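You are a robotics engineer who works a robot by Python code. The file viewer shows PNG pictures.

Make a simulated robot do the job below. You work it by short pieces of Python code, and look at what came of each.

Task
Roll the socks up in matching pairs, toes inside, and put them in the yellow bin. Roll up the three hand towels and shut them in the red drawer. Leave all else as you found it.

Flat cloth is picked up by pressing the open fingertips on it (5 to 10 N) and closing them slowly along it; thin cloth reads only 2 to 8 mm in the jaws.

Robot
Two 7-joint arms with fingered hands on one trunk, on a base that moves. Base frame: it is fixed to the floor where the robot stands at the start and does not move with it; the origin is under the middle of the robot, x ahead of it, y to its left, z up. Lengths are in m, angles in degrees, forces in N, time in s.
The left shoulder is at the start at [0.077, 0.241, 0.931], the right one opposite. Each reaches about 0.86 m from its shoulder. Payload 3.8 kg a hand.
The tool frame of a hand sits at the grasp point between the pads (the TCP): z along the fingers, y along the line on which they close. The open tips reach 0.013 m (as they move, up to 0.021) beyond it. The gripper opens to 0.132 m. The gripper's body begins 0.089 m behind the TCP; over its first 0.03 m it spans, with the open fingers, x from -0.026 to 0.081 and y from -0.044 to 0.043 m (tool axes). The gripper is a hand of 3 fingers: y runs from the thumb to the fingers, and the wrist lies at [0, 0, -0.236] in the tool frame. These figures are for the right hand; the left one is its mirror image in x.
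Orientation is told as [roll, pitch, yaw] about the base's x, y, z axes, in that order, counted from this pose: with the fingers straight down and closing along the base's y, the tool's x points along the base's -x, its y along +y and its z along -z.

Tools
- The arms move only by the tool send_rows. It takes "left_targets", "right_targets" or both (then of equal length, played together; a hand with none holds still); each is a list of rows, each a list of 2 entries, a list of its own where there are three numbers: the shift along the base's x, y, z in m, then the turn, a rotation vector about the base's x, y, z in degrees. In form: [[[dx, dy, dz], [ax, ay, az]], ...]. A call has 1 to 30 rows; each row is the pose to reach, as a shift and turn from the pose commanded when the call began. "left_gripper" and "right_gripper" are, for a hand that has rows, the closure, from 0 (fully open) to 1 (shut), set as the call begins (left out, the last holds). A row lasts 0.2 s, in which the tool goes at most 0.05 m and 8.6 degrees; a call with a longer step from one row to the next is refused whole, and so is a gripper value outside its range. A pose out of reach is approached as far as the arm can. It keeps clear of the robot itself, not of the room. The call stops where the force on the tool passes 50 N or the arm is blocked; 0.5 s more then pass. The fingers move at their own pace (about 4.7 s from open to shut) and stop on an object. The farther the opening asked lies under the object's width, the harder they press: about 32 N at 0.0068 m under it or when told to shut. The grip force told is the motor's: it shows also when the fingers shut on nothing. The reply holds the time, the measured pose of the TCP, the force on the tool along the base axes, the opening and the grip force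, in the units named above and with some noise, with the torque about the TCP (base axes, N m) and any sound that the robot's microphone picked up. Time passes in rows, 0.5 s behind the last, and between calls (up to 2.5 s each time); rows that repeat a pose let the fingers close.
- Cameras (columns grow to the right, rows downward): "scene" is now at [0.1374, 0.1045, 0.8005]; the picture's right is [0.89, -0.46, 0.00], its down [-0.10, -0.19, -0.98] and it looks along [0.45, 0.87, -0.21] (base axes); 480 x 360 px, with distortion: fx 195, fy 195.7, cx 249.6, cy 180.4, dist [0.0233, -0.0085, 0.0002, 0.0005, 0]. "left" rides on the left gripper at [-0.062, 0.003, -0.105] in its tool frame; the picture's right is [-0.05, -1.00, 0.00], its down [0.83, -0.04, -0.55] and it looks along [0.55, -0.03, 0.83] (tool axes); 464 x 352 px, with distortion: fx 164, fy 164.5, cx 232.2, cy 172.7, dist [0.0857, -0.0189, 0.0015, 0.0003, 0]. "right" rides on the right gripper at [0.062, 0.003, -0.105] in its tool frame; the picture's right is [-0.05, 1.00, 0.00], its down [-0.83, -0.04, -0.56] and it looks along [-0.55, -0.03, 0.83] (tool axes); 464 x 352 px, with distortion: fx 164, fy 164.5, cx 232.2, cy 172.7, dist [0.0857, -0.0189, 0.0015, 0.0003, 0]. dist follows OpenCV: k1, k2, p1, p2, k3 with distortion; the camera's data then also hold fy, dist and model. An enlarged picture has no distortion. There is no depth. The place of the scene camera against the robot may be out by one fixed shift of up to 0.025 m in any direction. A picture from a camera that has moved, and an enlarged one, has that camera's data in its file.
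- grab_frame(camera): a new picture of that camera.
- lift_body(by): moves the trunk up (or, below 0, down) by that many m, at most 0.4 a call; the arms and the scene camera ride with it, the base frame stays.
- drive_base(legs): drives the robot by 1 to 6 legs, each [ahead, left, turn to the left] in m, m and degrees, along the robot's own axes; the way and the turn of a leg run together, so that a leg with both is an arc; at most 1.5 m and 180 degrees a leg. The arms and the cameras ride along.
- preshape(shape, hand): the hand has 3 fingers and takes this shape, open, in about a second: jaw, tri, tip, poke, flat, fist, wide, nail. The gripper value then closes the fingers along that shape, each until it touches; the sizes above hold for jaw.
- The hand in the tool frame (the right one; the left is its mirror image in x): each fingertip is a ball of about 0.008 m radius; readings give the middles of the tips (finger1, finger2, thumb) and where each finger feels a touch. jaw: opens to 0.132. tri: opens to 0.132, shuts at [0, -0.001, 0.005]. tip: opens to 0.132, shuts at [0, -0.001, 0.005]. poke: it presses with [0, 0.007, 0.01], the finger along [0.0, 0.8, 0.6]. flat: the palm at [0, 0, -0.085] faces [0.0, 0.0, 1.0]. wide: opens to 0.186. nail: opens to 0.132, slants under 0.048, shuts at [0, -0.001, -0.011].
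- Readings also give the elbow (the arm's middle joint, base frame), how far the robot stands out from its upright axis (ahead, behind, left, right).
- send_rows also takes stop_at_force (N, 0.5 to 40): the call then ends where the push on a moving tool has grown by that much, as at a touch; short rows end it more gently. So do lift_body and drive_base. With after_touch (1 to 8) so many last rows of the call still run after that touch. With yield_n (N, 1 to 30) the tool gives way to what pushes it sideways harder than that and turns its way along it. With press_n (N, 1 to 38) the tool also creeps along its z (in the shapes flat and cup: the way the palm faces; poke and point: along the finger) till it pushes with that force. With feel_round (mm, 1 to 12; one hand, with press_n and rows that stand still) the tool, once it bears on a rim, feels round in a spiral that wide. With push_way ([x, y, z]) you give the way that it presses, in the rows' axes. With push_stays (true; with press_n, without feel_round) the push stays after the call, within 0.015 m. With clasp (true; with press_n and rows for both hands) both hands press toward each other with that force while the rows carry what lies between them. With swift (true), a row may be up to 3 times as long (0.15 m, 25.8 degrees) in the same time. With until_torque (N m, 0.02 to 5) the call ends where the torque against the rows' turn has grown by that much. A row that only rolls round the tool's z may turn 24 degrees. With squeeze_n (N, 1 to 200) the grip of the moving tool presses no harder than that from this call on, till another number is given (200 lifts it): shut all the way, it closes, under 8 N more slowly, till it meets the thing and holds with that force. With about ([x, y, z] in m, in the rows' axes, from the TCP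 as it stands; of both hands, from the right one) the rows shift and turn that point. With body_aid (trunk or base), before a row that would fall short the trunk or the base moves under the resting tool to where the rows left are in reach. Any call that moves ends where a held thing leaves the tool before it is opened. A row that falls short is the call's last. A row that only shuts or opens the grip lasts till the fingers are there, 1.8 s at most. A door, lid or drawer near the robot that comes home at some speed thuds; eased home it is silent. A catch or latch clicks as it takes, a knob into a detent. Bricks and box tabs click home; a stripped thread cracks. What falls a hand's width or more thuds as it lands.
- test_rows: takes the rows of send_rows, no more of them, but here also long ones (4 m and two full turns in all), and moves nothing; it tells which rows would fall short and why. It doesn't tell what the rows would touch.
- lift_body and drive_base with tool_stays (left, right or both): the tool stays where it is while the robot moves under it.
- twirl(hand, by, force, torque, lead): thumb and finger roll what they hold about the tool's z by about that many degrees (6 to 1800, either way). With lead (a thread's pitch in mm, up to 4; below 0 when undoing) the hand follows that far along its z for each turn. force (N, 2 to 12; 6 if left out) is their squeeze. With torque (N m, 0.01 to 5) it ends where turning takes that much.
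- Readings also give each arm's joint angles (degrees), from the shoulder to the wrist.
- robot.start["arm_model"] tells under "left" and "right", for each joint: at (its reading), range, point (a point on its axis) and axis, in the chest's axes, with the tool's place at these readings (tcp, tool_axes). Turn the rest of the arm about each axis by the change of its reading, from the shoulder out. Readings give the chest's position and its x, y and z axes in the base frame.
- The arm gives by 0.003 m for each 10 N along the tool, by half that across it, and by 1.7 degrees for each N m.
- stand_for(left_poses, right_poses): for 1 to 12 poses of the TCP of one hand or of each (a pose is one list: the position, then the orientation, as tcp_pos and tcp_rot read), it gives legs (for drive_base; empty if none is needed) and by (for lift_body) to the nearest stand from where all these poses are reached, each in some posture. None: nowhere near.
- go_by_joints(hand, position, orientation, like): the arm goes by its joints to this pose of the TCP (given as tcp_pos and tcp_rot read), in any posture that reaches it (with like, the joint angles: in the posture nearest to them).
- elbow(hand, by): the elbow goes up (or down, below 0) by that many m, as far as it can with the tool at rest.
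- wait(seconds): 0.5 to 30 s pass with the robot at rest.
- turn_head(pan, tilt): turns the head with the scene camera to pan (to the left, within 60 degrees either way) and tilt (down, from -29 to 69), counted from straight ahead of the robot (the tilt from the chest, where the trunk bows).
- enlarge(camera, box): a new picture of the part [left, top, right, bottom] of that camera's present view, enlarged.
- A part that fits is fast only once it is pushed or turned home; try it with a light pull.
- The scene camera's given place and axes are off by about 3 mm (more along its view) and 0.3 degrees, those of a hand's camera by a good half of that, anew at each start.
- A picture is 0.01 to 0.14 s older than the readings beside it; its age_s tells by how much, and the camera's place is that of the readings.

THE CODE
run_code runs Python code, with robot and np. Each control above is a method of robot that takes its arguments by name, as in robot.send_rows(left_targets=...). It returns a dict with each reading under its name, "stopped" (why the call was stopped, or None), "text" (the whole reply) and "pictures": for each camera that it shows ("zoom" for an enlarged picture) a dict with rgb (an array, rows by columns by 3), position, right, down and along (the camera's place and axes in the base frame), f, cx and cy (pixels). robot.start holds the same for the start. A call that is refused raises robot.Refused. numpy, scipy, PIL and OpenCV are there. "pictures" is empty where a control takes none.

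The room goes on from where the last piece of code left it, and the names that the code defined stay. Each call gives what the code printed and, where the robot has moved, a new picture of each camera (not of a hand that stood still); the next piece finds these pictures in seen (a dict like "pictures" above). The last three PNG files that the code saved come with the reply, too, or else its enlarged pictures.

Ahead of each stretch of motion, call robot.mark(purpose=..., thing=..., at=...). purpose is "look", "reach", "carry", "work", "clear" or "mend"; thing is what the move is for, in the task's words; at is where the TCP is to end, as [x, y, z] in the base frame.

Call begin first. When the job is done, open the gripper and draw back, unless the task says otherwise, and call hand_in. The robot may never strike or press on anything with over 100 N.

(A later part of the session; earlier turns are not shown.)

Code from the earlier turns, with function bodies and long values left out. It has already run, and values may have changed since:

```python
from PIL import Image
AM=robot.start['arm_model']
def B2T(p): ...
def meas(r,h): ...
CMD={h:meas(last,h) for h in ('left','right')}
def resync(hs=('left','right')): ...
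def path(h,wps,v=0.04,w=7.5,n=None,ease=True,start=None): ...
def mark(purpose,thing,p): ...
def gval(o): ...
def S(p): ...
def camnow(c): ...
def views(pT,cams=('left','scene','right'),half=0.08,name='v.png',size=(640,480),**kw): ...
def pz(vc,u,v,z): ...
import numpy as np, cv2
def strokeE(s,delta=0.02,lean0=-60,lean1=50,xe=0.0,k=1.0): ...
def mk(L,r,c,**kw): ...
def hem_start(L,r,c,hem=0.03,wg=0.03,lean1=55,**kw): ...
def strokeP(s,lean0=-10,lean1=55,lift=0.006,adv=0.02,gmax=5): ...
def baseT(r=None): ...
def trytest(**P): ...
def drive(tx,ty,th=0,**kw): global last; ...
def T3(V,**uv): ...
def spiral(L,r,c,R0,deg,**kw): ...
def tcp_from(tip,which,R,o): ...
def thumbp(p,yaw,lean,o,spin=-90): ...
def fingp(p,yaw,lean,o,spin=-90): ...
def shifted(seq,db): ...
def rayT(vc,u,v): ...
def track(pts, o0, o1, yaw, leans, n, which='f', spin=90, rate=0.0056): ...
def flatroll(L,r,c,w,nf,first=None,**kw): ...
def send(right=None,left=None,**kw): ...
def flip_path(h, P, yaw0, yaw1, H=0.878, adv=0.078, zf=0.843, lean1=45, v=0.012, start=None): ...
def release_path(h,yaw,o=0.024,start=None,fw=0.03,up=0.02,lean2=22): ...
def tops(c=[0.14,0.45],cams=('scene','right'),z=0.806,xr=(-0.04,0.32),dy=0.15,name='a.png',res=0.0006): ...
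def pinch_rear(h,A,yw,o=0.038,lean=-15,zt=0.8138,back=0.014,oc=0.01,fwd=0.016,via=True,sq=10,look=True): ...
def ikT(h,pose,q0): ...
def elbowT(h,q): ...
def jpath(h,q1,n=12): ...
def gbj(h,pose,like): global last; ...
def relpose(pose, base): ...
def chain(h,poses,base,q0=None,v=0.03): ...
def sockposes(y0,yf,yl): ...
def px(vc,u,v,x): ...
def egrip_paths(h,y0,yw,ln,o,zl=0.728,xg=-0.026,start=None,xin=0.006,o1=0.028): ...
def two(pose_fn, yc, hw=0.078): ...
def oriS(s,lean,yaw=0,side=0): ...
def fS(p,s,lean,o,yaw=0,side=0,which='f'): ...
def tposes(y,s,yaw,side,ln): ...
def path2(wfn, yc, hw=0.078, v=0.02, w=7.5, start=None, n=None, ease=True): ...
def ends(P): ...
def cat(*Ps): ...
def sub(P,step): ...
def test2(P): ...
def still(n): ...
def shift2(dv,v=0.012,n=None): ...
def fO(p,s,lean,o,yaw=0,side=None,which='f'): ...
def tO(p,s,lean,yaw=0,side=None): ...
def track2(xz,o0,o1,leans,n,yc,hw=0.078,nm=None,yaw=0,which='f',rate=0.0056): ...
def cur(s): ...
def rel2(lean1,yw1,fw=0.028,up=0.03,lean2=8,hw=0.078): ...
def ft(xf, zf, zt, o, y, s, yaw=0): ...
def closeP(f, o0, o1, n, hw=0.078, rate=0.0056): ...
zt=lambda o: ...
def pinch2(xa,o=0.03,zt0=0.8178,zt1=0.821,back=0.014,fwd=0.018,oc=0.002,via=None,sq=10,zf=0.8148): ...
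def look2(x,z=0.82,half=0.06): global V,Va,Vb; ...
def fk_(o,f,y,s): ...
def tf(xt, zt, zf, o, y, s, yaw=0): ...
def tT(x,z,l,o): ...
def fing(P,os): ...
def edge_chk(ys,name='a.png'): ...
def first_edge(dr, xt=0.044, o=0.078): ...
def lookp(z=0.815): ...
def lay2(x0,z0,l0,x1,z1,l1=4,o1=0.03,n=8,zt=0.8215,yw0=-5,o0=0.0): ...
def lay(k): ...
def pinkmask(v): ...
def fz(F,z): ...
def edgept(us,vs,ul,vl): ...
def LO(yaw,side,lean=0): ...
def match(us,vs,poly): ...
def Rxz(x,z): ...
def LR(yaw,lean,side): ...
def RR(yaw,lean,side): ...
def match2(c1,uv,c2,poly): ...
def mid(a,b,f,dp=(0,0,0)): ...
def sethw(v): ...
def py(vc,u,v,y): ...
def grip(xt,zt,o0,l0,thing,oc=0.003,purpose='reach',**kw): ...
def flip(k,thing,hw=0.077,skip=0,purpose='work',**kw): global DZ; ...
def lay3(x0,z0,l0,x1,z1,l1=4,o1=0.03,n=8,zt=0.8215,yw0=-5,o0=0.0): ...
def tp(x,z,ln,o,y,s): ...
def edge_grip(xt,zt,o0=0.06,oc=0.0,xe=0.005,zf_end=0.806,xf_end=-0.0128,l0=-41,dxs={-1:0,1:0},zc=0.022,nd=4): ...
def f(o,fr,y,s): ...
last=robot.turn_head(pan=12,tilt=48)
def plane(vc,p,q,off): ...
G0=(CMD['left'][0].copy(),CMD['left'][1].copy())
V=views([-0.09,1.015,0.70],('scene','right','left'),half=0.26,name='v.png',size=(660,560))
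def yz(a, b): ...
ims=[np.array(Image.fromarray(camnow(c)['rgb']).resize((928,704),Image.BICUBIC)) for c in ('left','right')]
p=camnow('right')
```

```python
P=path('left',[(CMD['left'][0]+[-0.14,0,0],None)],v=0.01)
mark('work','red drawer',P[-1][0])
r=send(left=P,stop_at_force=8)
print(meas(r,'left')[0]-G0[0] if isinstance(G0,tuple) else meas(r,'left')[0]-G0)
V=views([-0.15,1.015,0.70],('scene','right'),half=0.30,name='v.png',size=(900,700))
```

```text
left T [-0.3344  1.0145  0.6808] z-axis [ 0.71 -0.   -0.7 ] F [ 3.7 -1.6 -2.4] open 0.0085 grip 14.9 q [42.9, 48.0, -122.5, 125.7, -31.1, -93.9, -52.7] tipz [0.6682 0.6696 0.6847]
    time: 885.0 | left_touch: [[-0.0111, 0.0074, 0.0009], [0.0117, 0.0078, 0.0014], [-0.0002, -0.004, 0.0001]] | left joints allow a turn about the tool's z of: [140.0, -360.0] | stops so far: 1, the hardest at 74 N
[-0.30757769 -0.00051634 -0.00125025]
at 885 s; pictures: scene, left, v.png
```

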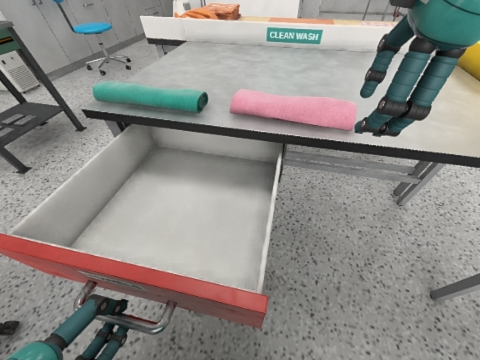

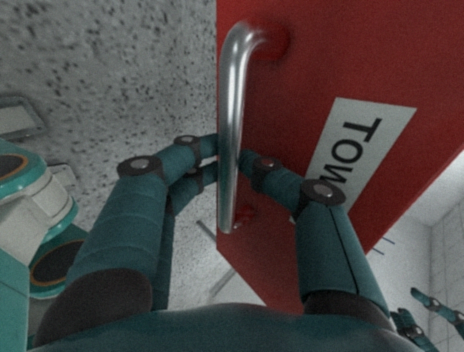

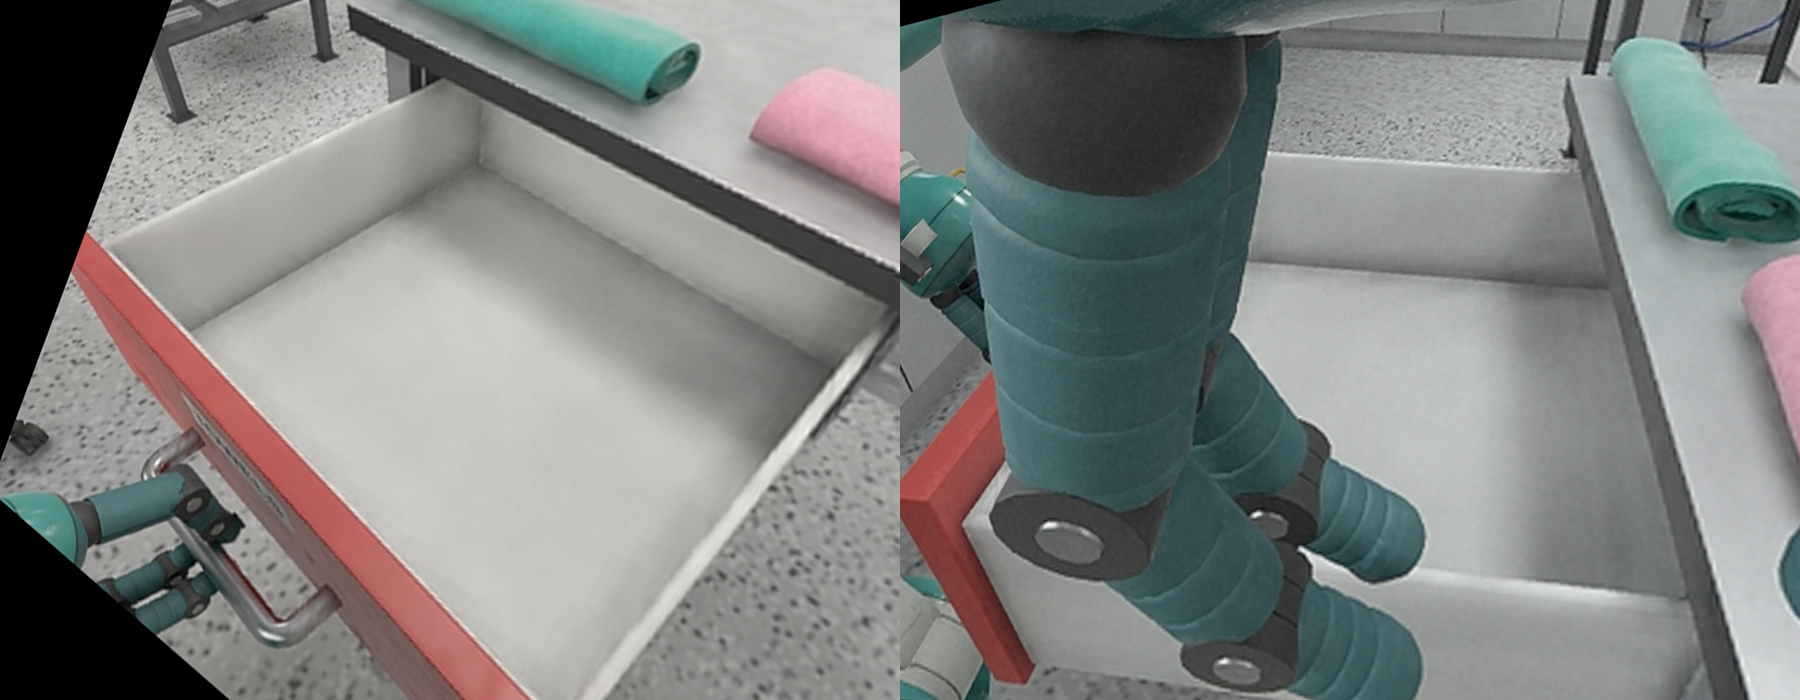

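```python
print('back-left floor',pz(V['scene'],480,166,0.65),'back-right floor',pz(V['scene'],835,362,0.65))
print('left wall foot',pz(V['scene'],195,330,0.65),pz(V['right'],1260-900,263,0.65),pz(V['right'],1600-900,289,0.65))
print('left top',pz(V['scene'],112,243,0.755),pz(V['scene'],440,84,0.755))
print('right top',pz(V['scene'],590,680,0.755),pz(V['scene'],870,330,0.755),pz(V['right'],1500-900,578,0.755),pz(V['right'],965-900,522,0.755))
print('front panel top',pz(V['scene'],330,490,0.776),pz(V['scene'],310,510,0.776),pz(V['right'],935-900,505,0.776),pz(V['right'],903-900,497,0.776))
print('floor tri',yz(('scene',340,247),('right',1400,273)),'top',yz(('scene',280,160),('right',1400,162)))
Va=views([0.08,0.812,0.82],('scene',),half=0.17,name='a.png',size=(1200,500))
tops([0.08,0.81],('scene','right'),z=0.82,xr=(-0.03,0.18),dy=0.17,name='b.png',res=0.0005)
```

```text
back-left floor [0.07   1.1976 0.65  ] back-right floor [0.0796 0.8334 0.65  ]
left wall foot [-0.2507  1.2     0.65  ] [-0.2582  1.1965  0.65  ] [0.0457 1.1938 0.65  ]
left top [-0.2756  1.1985  0.755 ] [0.0173 1.1991 0.755 ]
right top [-0.2595  0.8245  0.755 ] [-2.000e-04  8.258e-01  7.550e-01] [-0.0634  0.8102  0.755 ] [-0.2839  0.8076  0.755 ]
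front panel top [-0.2867  0.949   0.776 ] [-0.2985  0.9475  0.776 ] [-0.284   0.7989  0.776 ] [-0.2989  0.801   0.776 ]
floor tri [1.2015 0.6469] top [1.2056 0.7513]
at 885 s; pictures: a.png, b.png
```

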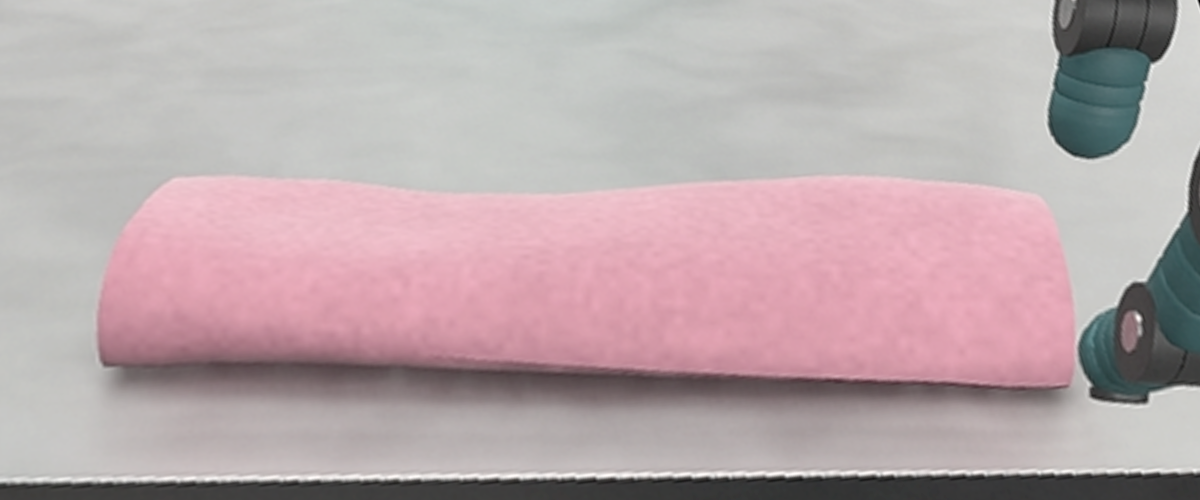

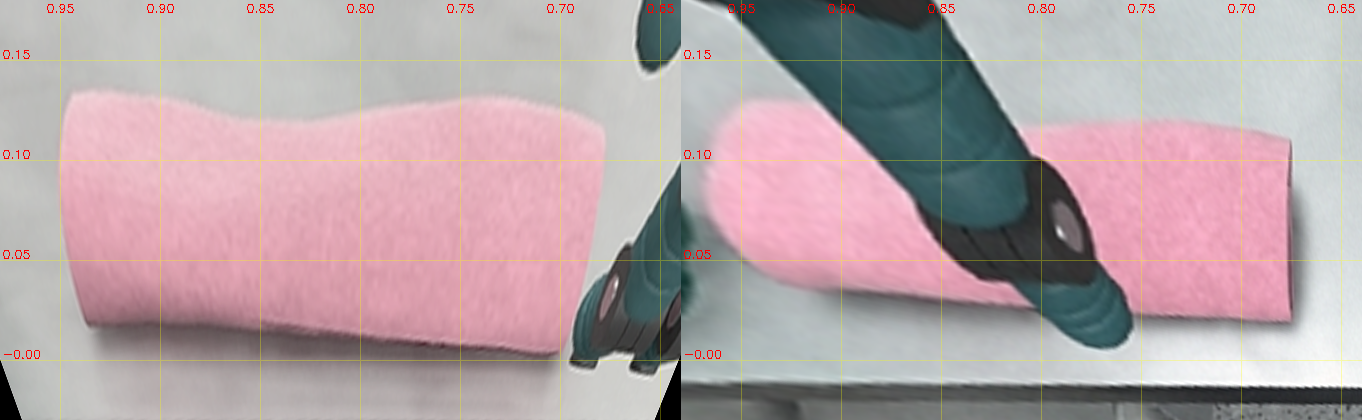

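```python
Va=views([0.05,0.72,0.815],('scene','right'),half=0.07,name='a.png',size=(900,700))
Vb=views([0.06,0.92,0.815],('scene','right'),half=0.07,name='b.png',size=(900,700))
import linecache
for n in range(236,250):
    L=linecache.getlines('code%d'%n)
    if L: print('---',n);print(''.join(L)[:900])
```

```text
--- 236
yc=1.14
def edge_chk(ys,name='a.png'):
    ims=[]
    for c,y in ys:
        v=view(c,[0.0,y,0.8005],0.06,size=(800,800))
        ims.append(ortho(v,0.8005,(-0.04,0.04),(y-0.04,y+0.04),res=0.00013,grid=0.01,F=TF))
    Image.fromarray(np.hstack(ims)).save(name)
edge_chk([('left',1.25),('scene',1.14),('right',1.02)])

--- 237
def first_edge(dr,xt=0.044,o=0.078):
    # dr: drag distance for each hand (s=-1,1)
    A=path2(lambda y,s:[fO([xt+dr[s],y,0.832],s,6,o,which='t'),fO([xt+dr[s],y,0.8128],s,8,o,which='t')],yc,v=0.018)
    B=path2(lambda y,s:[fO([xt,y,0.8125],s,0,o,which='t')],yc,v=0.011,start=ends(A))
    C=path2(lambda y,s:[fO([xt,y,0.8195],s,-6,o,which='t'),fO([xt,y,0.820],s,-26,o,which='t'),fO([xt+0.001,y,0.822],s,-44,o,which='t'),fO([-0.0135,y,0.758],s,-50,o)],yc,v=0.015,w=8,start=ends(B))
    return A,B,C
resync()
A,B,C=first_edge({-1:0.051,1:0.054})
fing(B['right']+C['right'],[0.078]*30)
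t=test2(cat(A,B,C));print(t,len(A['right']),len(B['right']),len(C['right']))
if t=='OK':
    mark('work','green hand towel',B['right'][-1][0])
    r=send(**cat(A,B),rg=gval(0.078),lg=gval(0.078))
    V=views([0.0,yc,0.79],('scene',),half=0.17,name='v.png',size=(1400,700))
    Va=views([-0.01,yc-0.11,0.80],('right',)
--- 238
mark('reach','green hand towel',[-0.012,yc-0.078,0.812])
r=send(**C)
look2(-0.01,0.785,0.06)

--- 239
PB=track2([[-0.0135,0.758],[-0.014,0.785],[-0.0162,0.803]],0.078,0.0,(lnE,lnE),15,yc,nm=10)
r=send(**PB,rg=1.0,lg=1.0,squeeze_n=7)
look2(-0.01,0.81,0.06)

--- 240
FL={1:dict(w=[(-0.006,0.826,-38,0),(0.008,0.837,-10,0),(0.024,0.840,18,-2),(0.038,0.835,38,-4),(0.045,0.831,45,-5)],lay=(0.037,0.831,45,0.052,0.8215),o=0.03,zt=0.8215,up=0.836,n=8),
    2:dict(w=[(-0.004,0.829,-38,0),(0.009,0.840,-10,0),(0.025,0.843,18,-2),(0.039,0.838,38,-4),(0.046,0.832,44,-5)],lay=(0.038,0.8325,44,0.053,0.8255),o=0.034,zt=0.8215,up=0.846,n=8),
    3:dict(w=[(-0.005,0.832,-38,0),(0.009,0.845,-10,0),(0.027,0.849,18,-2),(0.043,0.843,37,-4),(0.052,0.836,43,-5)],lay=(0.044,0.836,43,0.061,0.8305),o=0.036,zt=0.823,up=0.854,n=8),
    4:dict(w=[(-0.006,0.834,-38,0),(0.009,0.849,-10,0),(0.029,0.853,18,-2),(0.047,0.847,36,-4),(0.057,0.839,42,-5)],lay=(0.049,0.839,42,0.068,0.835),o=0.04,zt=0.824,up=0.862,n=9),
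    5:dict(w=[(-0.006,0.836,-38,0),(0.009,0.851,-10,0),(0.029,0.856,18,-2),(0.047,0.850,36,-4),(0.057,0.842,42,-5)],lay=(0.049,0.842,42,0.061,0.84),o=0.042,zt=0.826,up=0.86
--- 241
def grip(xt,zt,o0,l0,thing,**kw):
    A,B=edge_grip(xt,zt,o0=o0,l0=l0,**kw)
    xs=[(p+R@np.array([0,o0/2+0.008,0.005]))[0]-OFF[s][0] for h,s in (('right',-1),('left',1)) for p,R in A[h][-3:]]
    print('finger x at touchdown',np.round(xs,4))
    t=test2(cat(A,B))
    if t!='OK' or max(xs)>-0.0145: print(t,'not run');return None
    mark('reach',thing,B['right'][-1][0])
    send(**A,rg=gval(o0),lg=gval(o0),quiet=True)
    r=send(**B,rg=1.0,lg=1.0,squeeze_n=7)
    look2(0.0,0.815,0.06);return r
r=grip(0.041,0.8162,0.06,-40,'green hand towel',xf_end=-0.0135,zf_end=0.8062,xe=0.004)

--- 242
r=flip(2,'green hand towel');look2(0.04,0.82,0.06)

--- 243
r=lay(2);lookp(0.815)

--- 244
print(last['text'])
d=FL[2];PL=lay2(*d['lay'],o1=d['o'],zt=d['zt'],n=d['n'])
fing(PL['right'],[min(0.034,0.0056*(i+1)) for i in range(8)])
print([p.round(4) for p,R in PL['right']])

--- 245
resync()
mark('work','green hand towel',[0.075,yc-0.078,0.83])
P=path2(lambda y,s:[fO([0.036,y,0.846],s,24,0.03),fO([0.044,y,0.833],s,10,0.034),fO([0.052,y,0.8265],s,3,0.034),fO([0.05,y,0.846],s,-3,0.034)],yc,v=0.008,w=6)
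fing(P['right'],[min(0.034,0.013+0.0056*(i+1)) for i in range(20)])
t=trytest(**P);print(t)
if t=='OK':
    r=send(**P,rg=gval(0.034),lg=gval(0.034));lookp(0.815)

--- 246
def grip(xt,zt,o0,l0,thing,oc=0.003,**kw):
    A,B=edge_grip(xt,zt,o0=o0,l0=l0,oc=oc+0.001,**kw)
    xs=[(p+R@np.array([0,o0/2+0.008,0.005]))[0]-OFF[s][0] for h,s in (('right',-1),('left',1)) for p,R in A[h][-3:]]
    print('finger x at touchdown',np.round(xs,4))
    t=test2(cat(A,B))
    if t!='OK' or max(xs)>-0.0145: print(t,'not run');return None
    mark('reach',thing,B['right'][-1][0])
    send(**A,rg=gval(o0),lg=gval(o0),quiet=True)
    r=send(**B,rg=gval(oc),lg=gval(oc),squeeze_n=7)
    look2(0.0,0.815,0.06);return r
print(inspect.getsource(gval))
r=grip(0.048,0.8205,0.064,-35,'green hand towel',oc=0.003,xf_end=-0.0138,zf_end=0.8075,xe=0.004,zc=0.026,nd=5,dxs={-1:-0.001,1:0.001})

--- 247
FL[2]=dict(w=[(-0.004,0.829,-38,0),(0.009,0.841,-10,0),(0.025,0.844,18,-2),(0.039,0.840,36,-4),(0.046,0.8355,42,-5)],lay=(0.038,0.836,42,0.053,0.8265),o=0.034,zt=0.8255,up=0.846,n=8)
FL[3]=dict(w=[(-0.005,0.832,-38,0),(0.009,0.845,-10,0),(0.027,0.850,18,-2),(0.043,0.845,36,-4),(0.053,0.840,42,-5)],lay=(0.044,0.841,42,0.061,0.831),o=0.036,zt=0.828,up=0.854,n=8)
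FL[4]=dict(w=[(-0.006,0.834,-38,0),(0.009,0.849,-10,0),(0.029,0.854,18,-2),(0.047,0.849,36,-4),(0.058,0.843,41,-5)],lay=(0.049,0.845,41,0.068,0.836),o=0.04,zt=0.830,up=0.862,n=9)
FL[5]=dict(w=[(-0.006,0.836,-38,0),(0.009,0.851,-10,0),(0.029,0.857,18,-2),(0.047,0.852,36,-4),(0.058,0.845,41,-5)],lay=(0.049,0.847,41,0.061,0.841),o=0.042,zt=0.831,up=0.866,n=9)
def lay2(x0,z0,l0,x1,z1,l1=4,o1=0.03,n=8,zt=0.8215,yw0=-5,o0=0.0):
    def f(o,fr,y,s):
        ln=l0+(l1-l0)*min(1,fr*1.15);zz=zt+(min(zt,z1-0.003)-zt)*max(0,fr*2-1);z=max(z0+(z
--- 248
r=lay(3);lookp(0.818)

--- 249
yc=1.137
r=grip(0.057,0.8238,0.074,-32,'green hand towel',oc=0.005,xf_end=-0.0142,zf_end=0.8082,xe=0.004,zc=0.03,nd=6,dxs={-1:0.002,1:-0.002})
at 885 s; pictures: a.png, b.png
```

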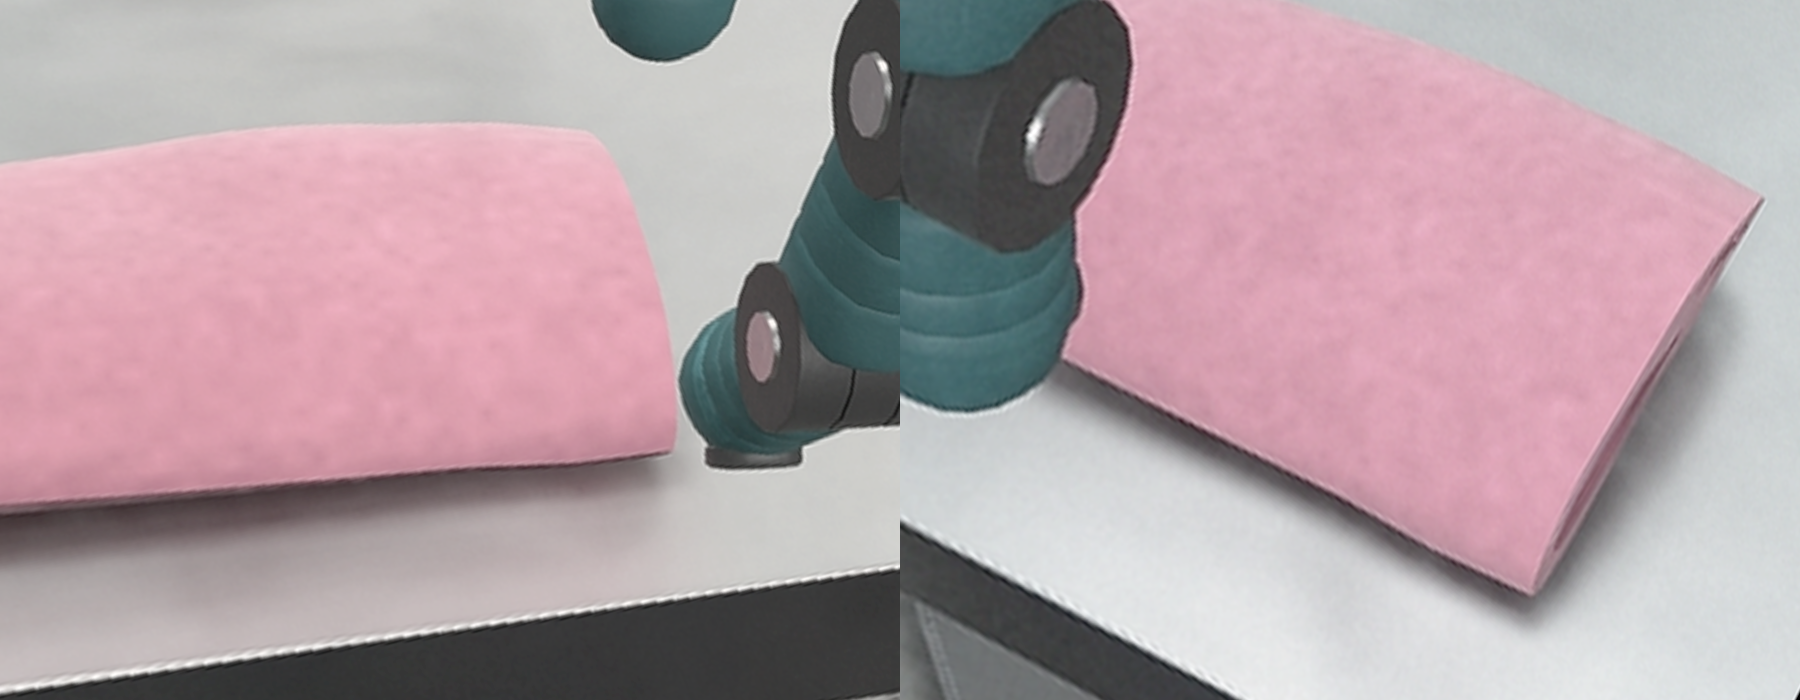

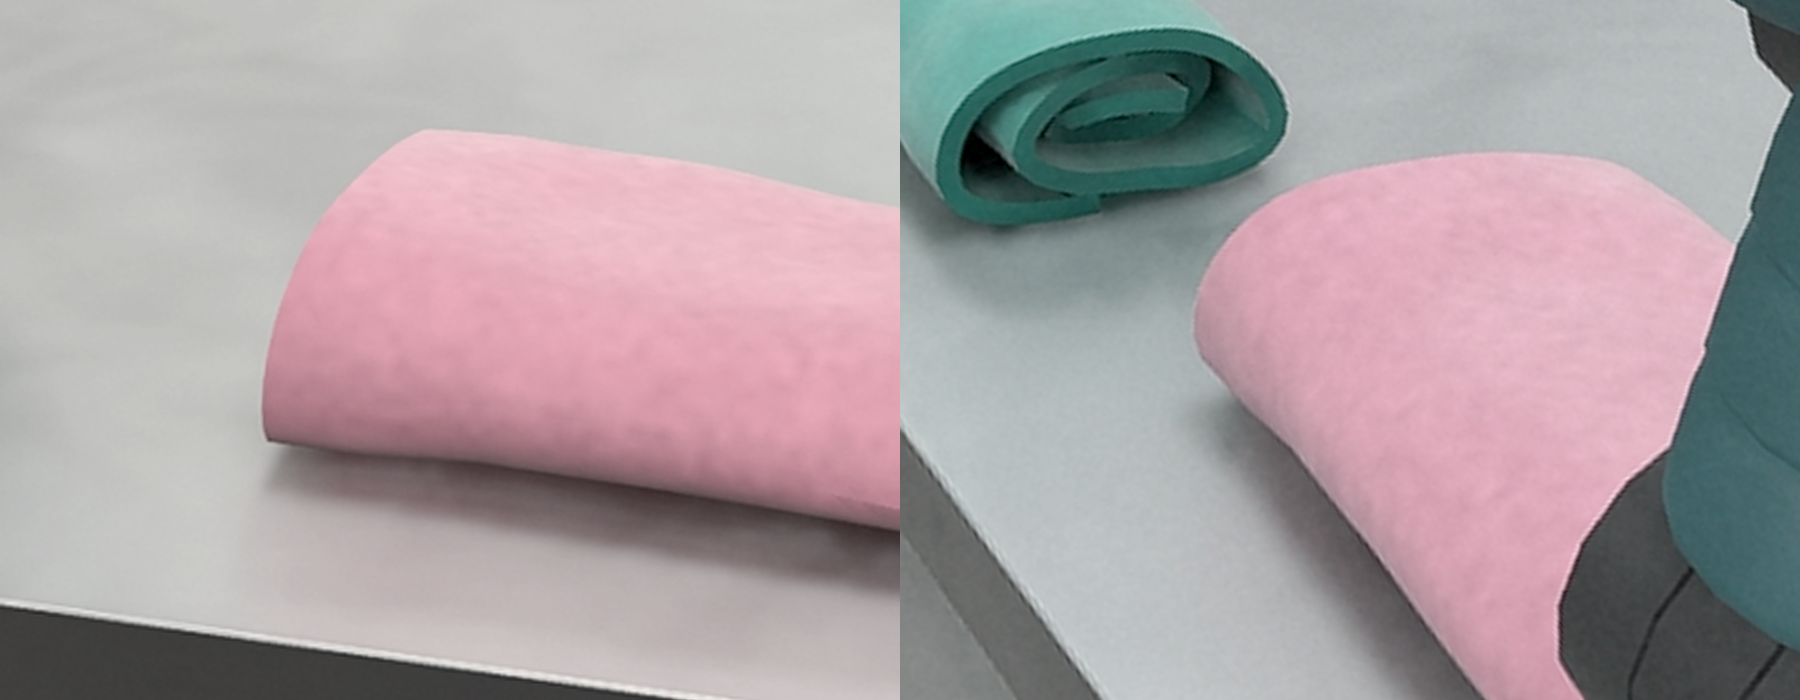

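```python
resync()
p0,R0=CMD['left'];th0=p0+R0@np.array(last['left_fingertips'][2]);print(th0)
Rh=oriS(1,-45,0,0);o0=0.009
P=[]
for i in range(1,6):
    o=min(0.034,o0+0.0056*max(0,i-0.5));P.append(tcp_from(th0+[0.0005,0,0.017*i/5],'t',Rh,o))
P+=path('left',[(np.array([-0.364,1.015,0.71]),Rh),(np.array([-0.366,1.015,0.775]),oriS(1,-29,0,2)),(np.array([-0.325,1.014,0.83]),oriS(1,-18,0,4))],v=0.028,start=P[-1],ease=False)
Q=path('left',[(np.array([-0.17,1.008,0.875]),oriS(1,-10,0,6)),(np.array([0.01,0.985,0.89]),oriS(1,-10,0,6))],v=0.042,start=P[-1])
print(len(P),len(Q),trytest(left=P+Q))
for p,R in P[:8]: print(p.round(4),(p+R@np.array([0,-0.026,0.004])).round(4))
```

```text
[-0.32626731  1.01424799  0.68471779]
11 10 left hand would fall short: row 8, 9, 10, 11, 12, 13, 14, 15, 16, 17, 18, 19, 20, 21 (row 8: joint 4 at its end (1 is at the shoulder); short by 0.018
[-0.3388  1.0142  0.6808] [-0.3176  1.0142  0.6963]
[-0.3408  1.0142  0.6822] [-0.3195  1.0142  0.6977]
[-0.3427  1.0142  0.6836] [-0.3215  1.0142  0.6992]
[-0.3447  1.0142  0.685 ] [-0.3235  1.0142  0.7006]
[-0.3466  1.0142  0.6865] [-0.3254  1.0142  0.7021]
[-0.3637  1.015   0.7082] [-0.3425  1.015   0.7237]
[-0.3653  1.015   0.7346] [-0.3425  1.015   0.7477]
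[-0.3659  1.015   0.7628] [-0.3418  1.0149  0.7733]
at 885 s; pictures: scene
```

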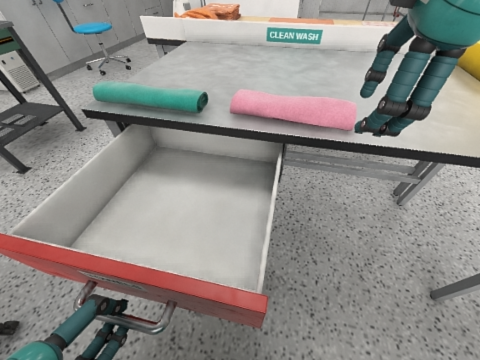

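```python
P0=P[:5]
def opt(w): 
    Pp=path('left',[(np.array(p),oriS(1,l,yw,sd)) for p,l,yw,sd in w],v=0.045,w=8,start=P0[-1],ease=False)
    return len(Pp),trytest(left=P0[-1:]+Pp)
print(AM['left']['range'])
opts={
'flat':[((-0.366,1.015,0.705),-47,0,0),((-0.36,1.015,0.77),-65,0,0),((-0.335,1.015,0.835),-75,0,0),((-0.22,1.012,0.86),-58,0,2),((-0.1,1.0,0.875),-28,0,5),((0.01,0.985,0.89),-10,0,6)],
'side':[((-0.366,1.015,0.705),-45,0,0),((-0.356,1.06,0.76),-40,0,16),((-0.33,1.10,0.82),-32,0,28),((-0.22,1.08,0.855),-22,0,22),((-0.1,1.03,0.875),-14,0,12),((0.01,0.985,0.89),-10,0,6)],
'mix':[((-0.366,1.015,0.705),-46,0,0),((-0.356,1.04,0.765),-52,8,8),((-0.33,1.06,0.825),-55,15,15),((-0.22,1.05,0.855),-40,10,14),((-0.1,1.02,0.875),-20,4,9),((0.01,0.985,0.89),-10,0,6)],
}
for k,w in opts.items():
    print(k,opt(w))
    for p,l,yw,sd in w: 
        R=oriS(1,l,yw,sd);wr=np.array(p)-0.236*R[:,2];print('   ',wr.round(3),np.linalg.norm(wr-[-0.562,1.038,1.18]).round(3))
```

```text
[[-66.0, 170.0], [-23.0, 147.0], [-147.0, 147.0], [2.0, 144.0], [-164.0, 164.0], [-115.0, 115.0], [-172.0, 172.0]]
flat (14, 'left hand would fall short: row 7, 8, 9, 10, 11, 12, 13, 14, 15 (row 7: joint 4 at its end (1 is at the shoulder); short by 0.019 m and 3.0 degrees; a')
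    [-0.539  1.015  0.866] 0.316
    [-0.574  1.015  0.87 ] 0.311
    [-0.563  1.015  0.896] 0.285
    [-0.42   1.02   0.985] 0.242
    [-0.21   1.021  1.083] 0.365
    [-0.031  1.01   1.121] 0.535
side (14, 'OK')
    [-0.533  1.015  0.872] 0.31
    [-0.502  1.125  0.934] 0.268
    [-0.44   1.211  0.997] 0.28
    [-0.302  1.168  1.058] 0.315
    [-0.156  1.079  1.099] 0.416
    [-0.031  1.01   1.121] 0.535
mix (13, 'left hand would fall short: row 7, 8, 9, 10, 11, 12 (row 7: joint 3, 4 at its end (1 is at the shoulder); short by 0.033 m and 5.0 degrees; another po')
    [-0.536  1.015  0.869] 0.313
    [-0.534  1.098  0.909] 0.279
    [-0.495  1.167  0.956] 0.268
    [-0.355  1.132  1.03 ] 0.272
    [-0.177  1.062  1.094] 0.395
    [-0.031  1.01   1.121] 0.535
at 885 s; pictures: scene
```

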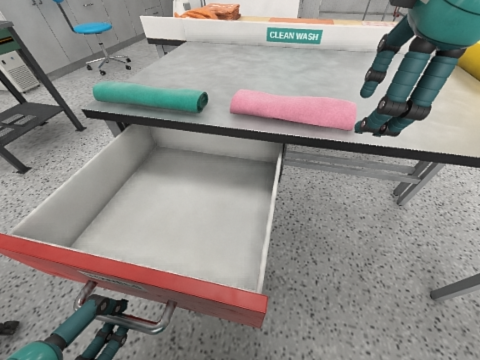

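```python
w=opts['side']
P1=path('left',[(np.array(p),oriS(1,l,yw,sd)) for p,l,yw,sd in w[:2]],v=0.028,w=7,start=P0[-1],ease=False)
P2=path('left',[(np.array(p),oriS(1,l,yw,sd)) for p,l,yw,sd in w[2:]],v=0.042,w=7,start=P1[-1],ease=False)
t=trytest(left=P0+P1+P2);print(t,len(P1),len(P2))
if t=='OK':
    mark('clear','red drawer',P2[1][0])
    r=send(left=P0+P1+P2[:2],lg=gval(0.034))
    if not r['stopped']:
        mark('reach','pink hand towel',P2[-1][0])
        r=send(left=P2[2:],lg=gval(0.104))
        Va=views([0.075,0.94,0.815],('left','scene'),half=0.07,name='a.png',size=(900,700))
        tops([0.08,0.81],('left','right'),z=0.815,xr=(-0.03,0.18),dy=0.17,name='b.png',res=0.0005)
```

```text
OK 4 11
left T [-0.335   1.1009  0.8204] z-axis [ 0.47 -0.46 -0.76] F [ 0.4  0.1 -0.6] open 0.0354 grip 0.0 q [58.3, 107.4, -122.7, 141.1, -62.5, -19.2, -29.1] tipz [0.7984 0.8081 0.831 ]
    time: 887.6 | left joints allow a turn about the tool's z of: [140.0, -200.0] | stops so far: 1, the hardest at 74 N
left T [0.0106 0.9839 0.8898] z-axis [ 0.17 -0.11 -0.98] F [-0.1  0.3 -0.8] open 0.1033 grip 0.1 q [103.8, 52.8, -111.5, 85.4, 105.8, -48.4, -133.8] tipz [0.8737 0.8759 0.8975]
    time: 890.2 | left joints allow a turn about the tool's z of: [40.0, -330.0] | stops so far: 1, the hardest at 74 N
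at 890 s; pictures: scene, left, a.png, b.png
```

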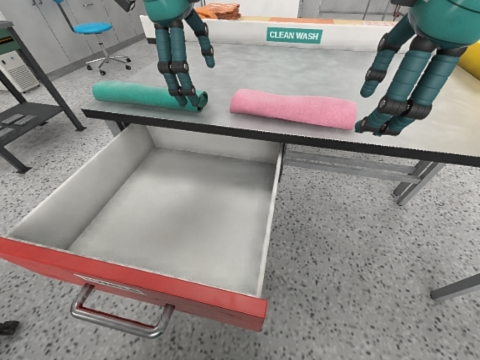

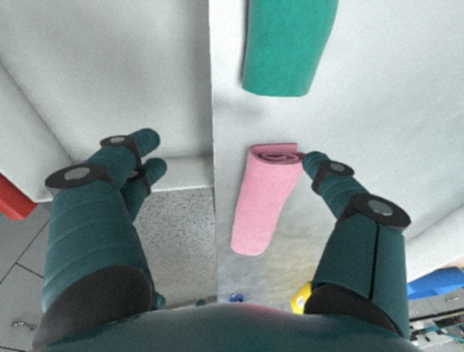

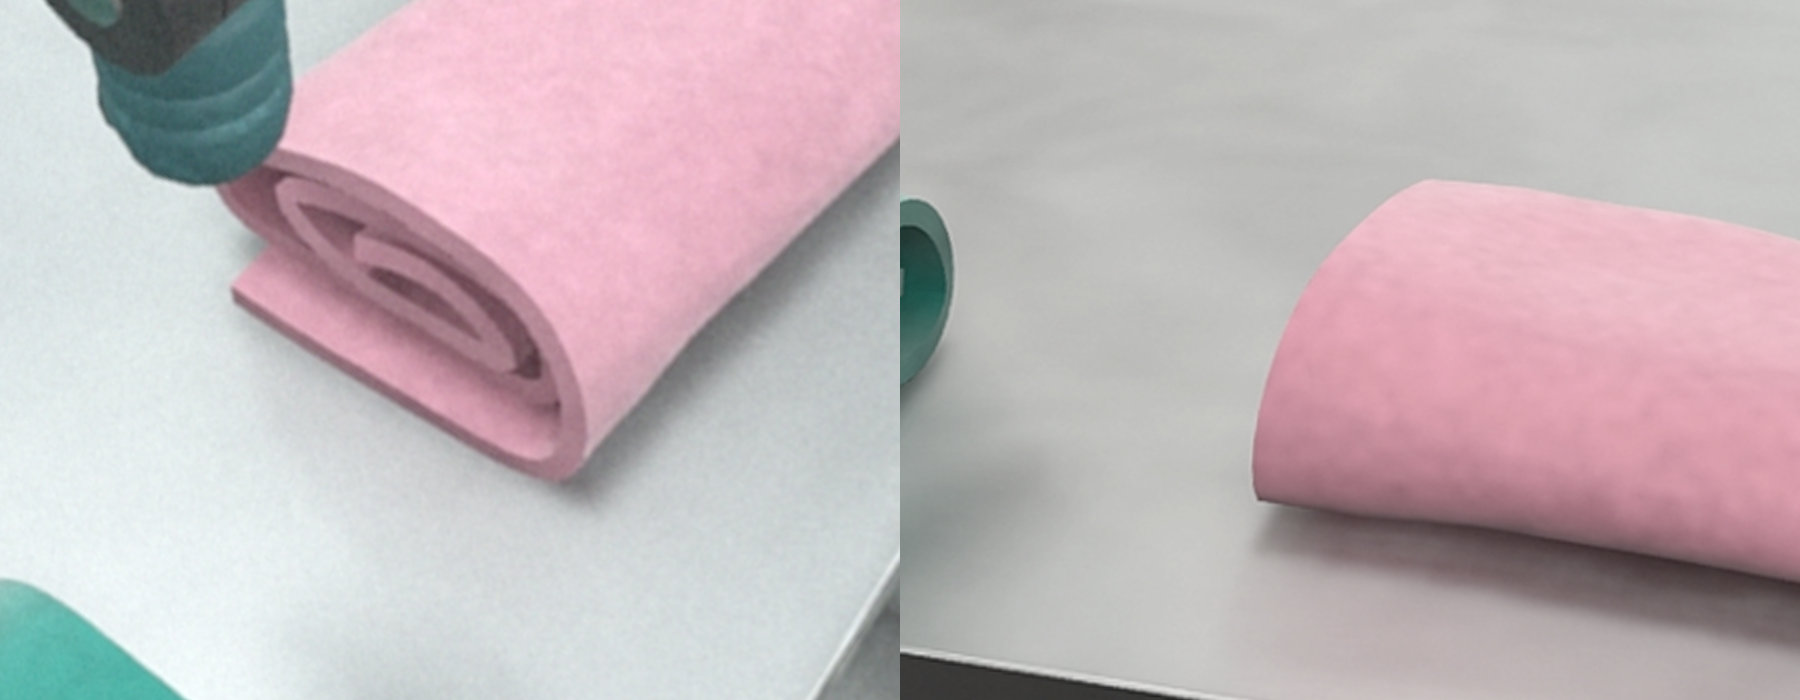

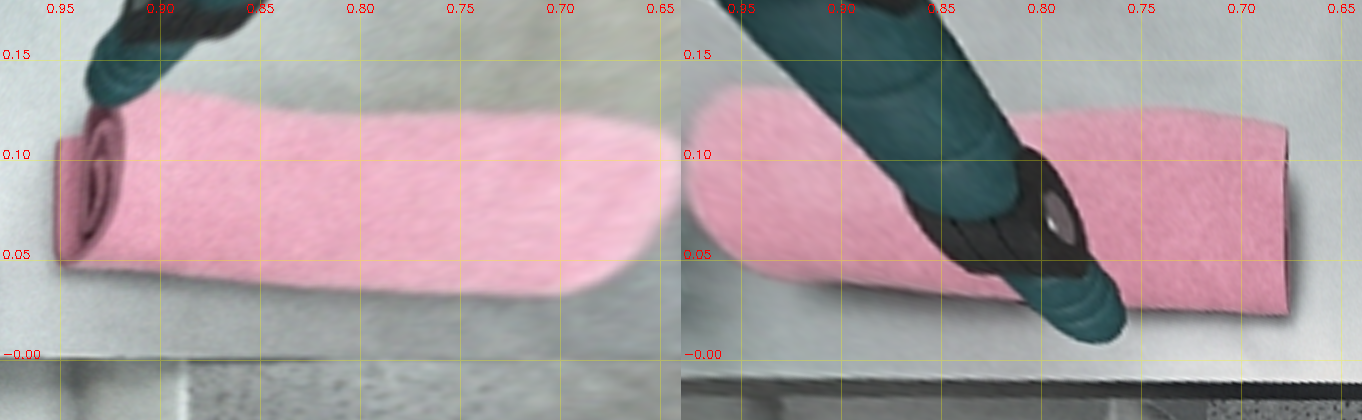

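```python
k=250
while linecache.getlines('code%d'%k): k+=1
print(k)
n=0
for j in range(k-2,250,-1):
    s=''.join(linecache.getlines('code%d'%j))
    if 'ft(' in s and 'closeP' in s and n<3: print('---',j);print(s[:1500]);n+=1
```

```text
342
--- 308
RE={-1:0.023,1:0.0355};o0,oq=0.076,0.04
at 890 s; pictures: none, as the robot has not moved
```

```python
yc=0.812;resync()
RE={-1:0.028,1:0.040};o0,oq=0.106,0.024
def mk(zt):
    A=path2(lambda y,s:[ft(RE[s]-0.02,0.856,0.868,o0,y+(0.012 if s>0 else -0.004),s),ft(RE[s]-0.013,0.828,0.828+zt-0.8126,o0,y,s),ft(RE[s]-0.012,0.8126,zt,o0,y,s)],yc,v=0.022)
    n=16;XC={-1:0.073,1:0.077}
    def f(o,fr,y,s):
        k=(o0-o)/(o0-oq);xf=(RE[s]-0.012)*(1-k)+(XC[s]-oq/2-0.008)*k
        return ft(xf,0.8126,zt-(zt-0.8162)*k,o,y,s)
    return A,closeP(f,o0,oq,n)
for zt in (0.8175,0.821,0.824):
    A,B=mk(zt);print(zt,len(A['right']),trytest(**A),'|',test2(cat(A,B)))
for bx,by in ((-0.543,1.012),(-0.543,0.95),(-0.543,0.90)):
  for h,s in (('right',-1),('left',1)):
    ps=[tO([0.0,by+(1.012-by)*0+s*0.077,0.92],s,-5),tO([-0.15,1.012+s*0.077,0.86],s,0),tO([-0.16,1.012+s*0.077,0.75],s,0),tO([-0.235,1.012+s*0.077,0.678],s,20),tO([-0.225,1.012+s*0.077,0.80],s,0)]
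    print(by,h,[c[:3] for c in chain(h,ps,(bx,by,0))])
```

```text
0.8175 10 left hand would fall short: row 9, 10 (row 9: the arm is stretched; short by 0.01 m and 1.0 degrees; the last pose is in reach with the trunk moved by | left hand would fall short: row 9, 10, 11, 12, 13, 14, 15, 16, 17 (row 9: the arm is stretched; short by 0.01 m and 1.0 degrees; another posture of th
0.821 10 left hand would fall short: row 10 (row 10: the arm is stretched; short by 0.006 m and 0.0 degrees; the last pose is in reach with the trunk moved by  | left hand would fall short: row 10 (row 10: the arm is stretched; short by 0.006 m and 0.0 degrees; another posture of the arm reaches the last pose; 
0.824 10 OK | OK
1.012 right [(np.float64(0.1), 3, 34), (np.float64(0.3), 3, 24), (np.float64(0.2), 3, 18), (np.float64(0.4), 3, 26), (np.float64(0.4), 3, 16)]
1.012 left [(np.float64(0.2), 3, 40), (np.float64(0.3), 3, 31), (np.float64(0.1), 3, 25), (np.float64(0.3), 3, 31), (np.float64(0.1), 3, 23)]
0.95 right [(np.float64(0.1), 3, 34), (np.float64(0.2), 3, 28), (np.float64(0.1), 3, 21), (np.float64(0.4), 3, 29), (np.float64(0.5), 3, 18)]
0.95 left [(np.float64(0.2), 3, 40), (np.float64(0.2), 3, 29), (np.float64(0.1), 3, 24), (np.float64(0.3), 3, 29), (np.float64(0.1), 4, 21)]
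0.9 right [(np.float64(0.1), 3, 34), (np.float64(0.1), 3, 30), (np.float64(0.0), 3, 23), (np.float64(0.4), 3, 31), (np.float64(0.3), 3, 21)]
0.9 left [(np.float64(0.2), 3, 40), (np.float64(0.1), 3, 27), (np.float64(0.1), 3, 24), (np.float64(0.3), 3, 28), (np.float64(0.1), 4, 19)]
at 890 s; pictures: scene
```

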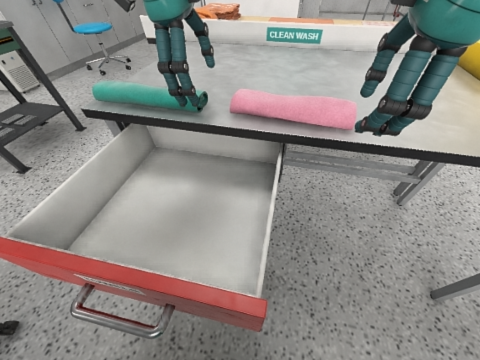

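```python
O0={-1:0.104,1:0.098};oq=0.024;ZT={-1:0.8185,1:0.822};XC={-1:0.072,1:0.074}
A=path2(lambda y,s:[ft(RE[s]-0.022,0.856,0.868,O0[s],y+(0.014 if s>0 else -0.004),s),ft(RE[s]-0.013,0.829,0.829+ZT[s]-0.8126+0.001,O0[s],y,s),ft(RE[s]-0.012,0.8126,ZT[s],O0[s],y,s)],yc,v=0.02)
def f(o,fr,y,s):
    o=max(oq,O0[s]-0.0056*fr*16);k=(O0[s]-o)/(O0[s]-oq);kk=k if s<0 else max(0,k-0.12)/0.88
    xf=(RE[s]-0.012)*(1-kk)+(XC[s]-oq/2-0.008)*kk
    return ft(xf,0.8126,ZT[s]-(ZT[s]-0.8158)*min(1,k*3),o,y,s)
B=closeP(f,0.104,oq,16)
t=test2(cat(A,B));print(t,len(A['right']))
if t=='OK':
    mark('reach','pink hand towel',B['right'][-1][0])
    r=send(**A,rg=gval(O0[-1]),lg=gval(O0[1]));look2(0.075,0.818,0.075)
```

```text
OK 11
right T [0.0717 0.734  0.8197] z-axis [ 0.04  0.1  -0.99] F [-1.2  0.4  1.2] open 0.1028 grip 0.0 q [91.6, 14.6, -103.0, 26.2, 119.0, -66.1, -155.1] tipz [0.8109 0.8131 0.8189]
left T [0.0865 0.89   0.8204] z-axis [ 0.07 -0.1  -0.99] F [-0.1  0.3 -0.5] open 0.0964 grip 0.0 q [90.5, 16.3, -100.9, 24.7, 116.6, -65.5, -157.8] tipz [0.8105 0.8122 0.8207]
    time: 892.9 | right_touch: [[0.0167, 0.0638, 0.0135], -, -] | left joints allow a turn about the tool's z of: [10.0, -330.0] | right joints allow a turn about the tool's z of: [330.0, -10.0] | stops so far: 1, the hardest at 74 N
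at 893 s; pictures: scene, right, left, v.png, a.png, b.png
```

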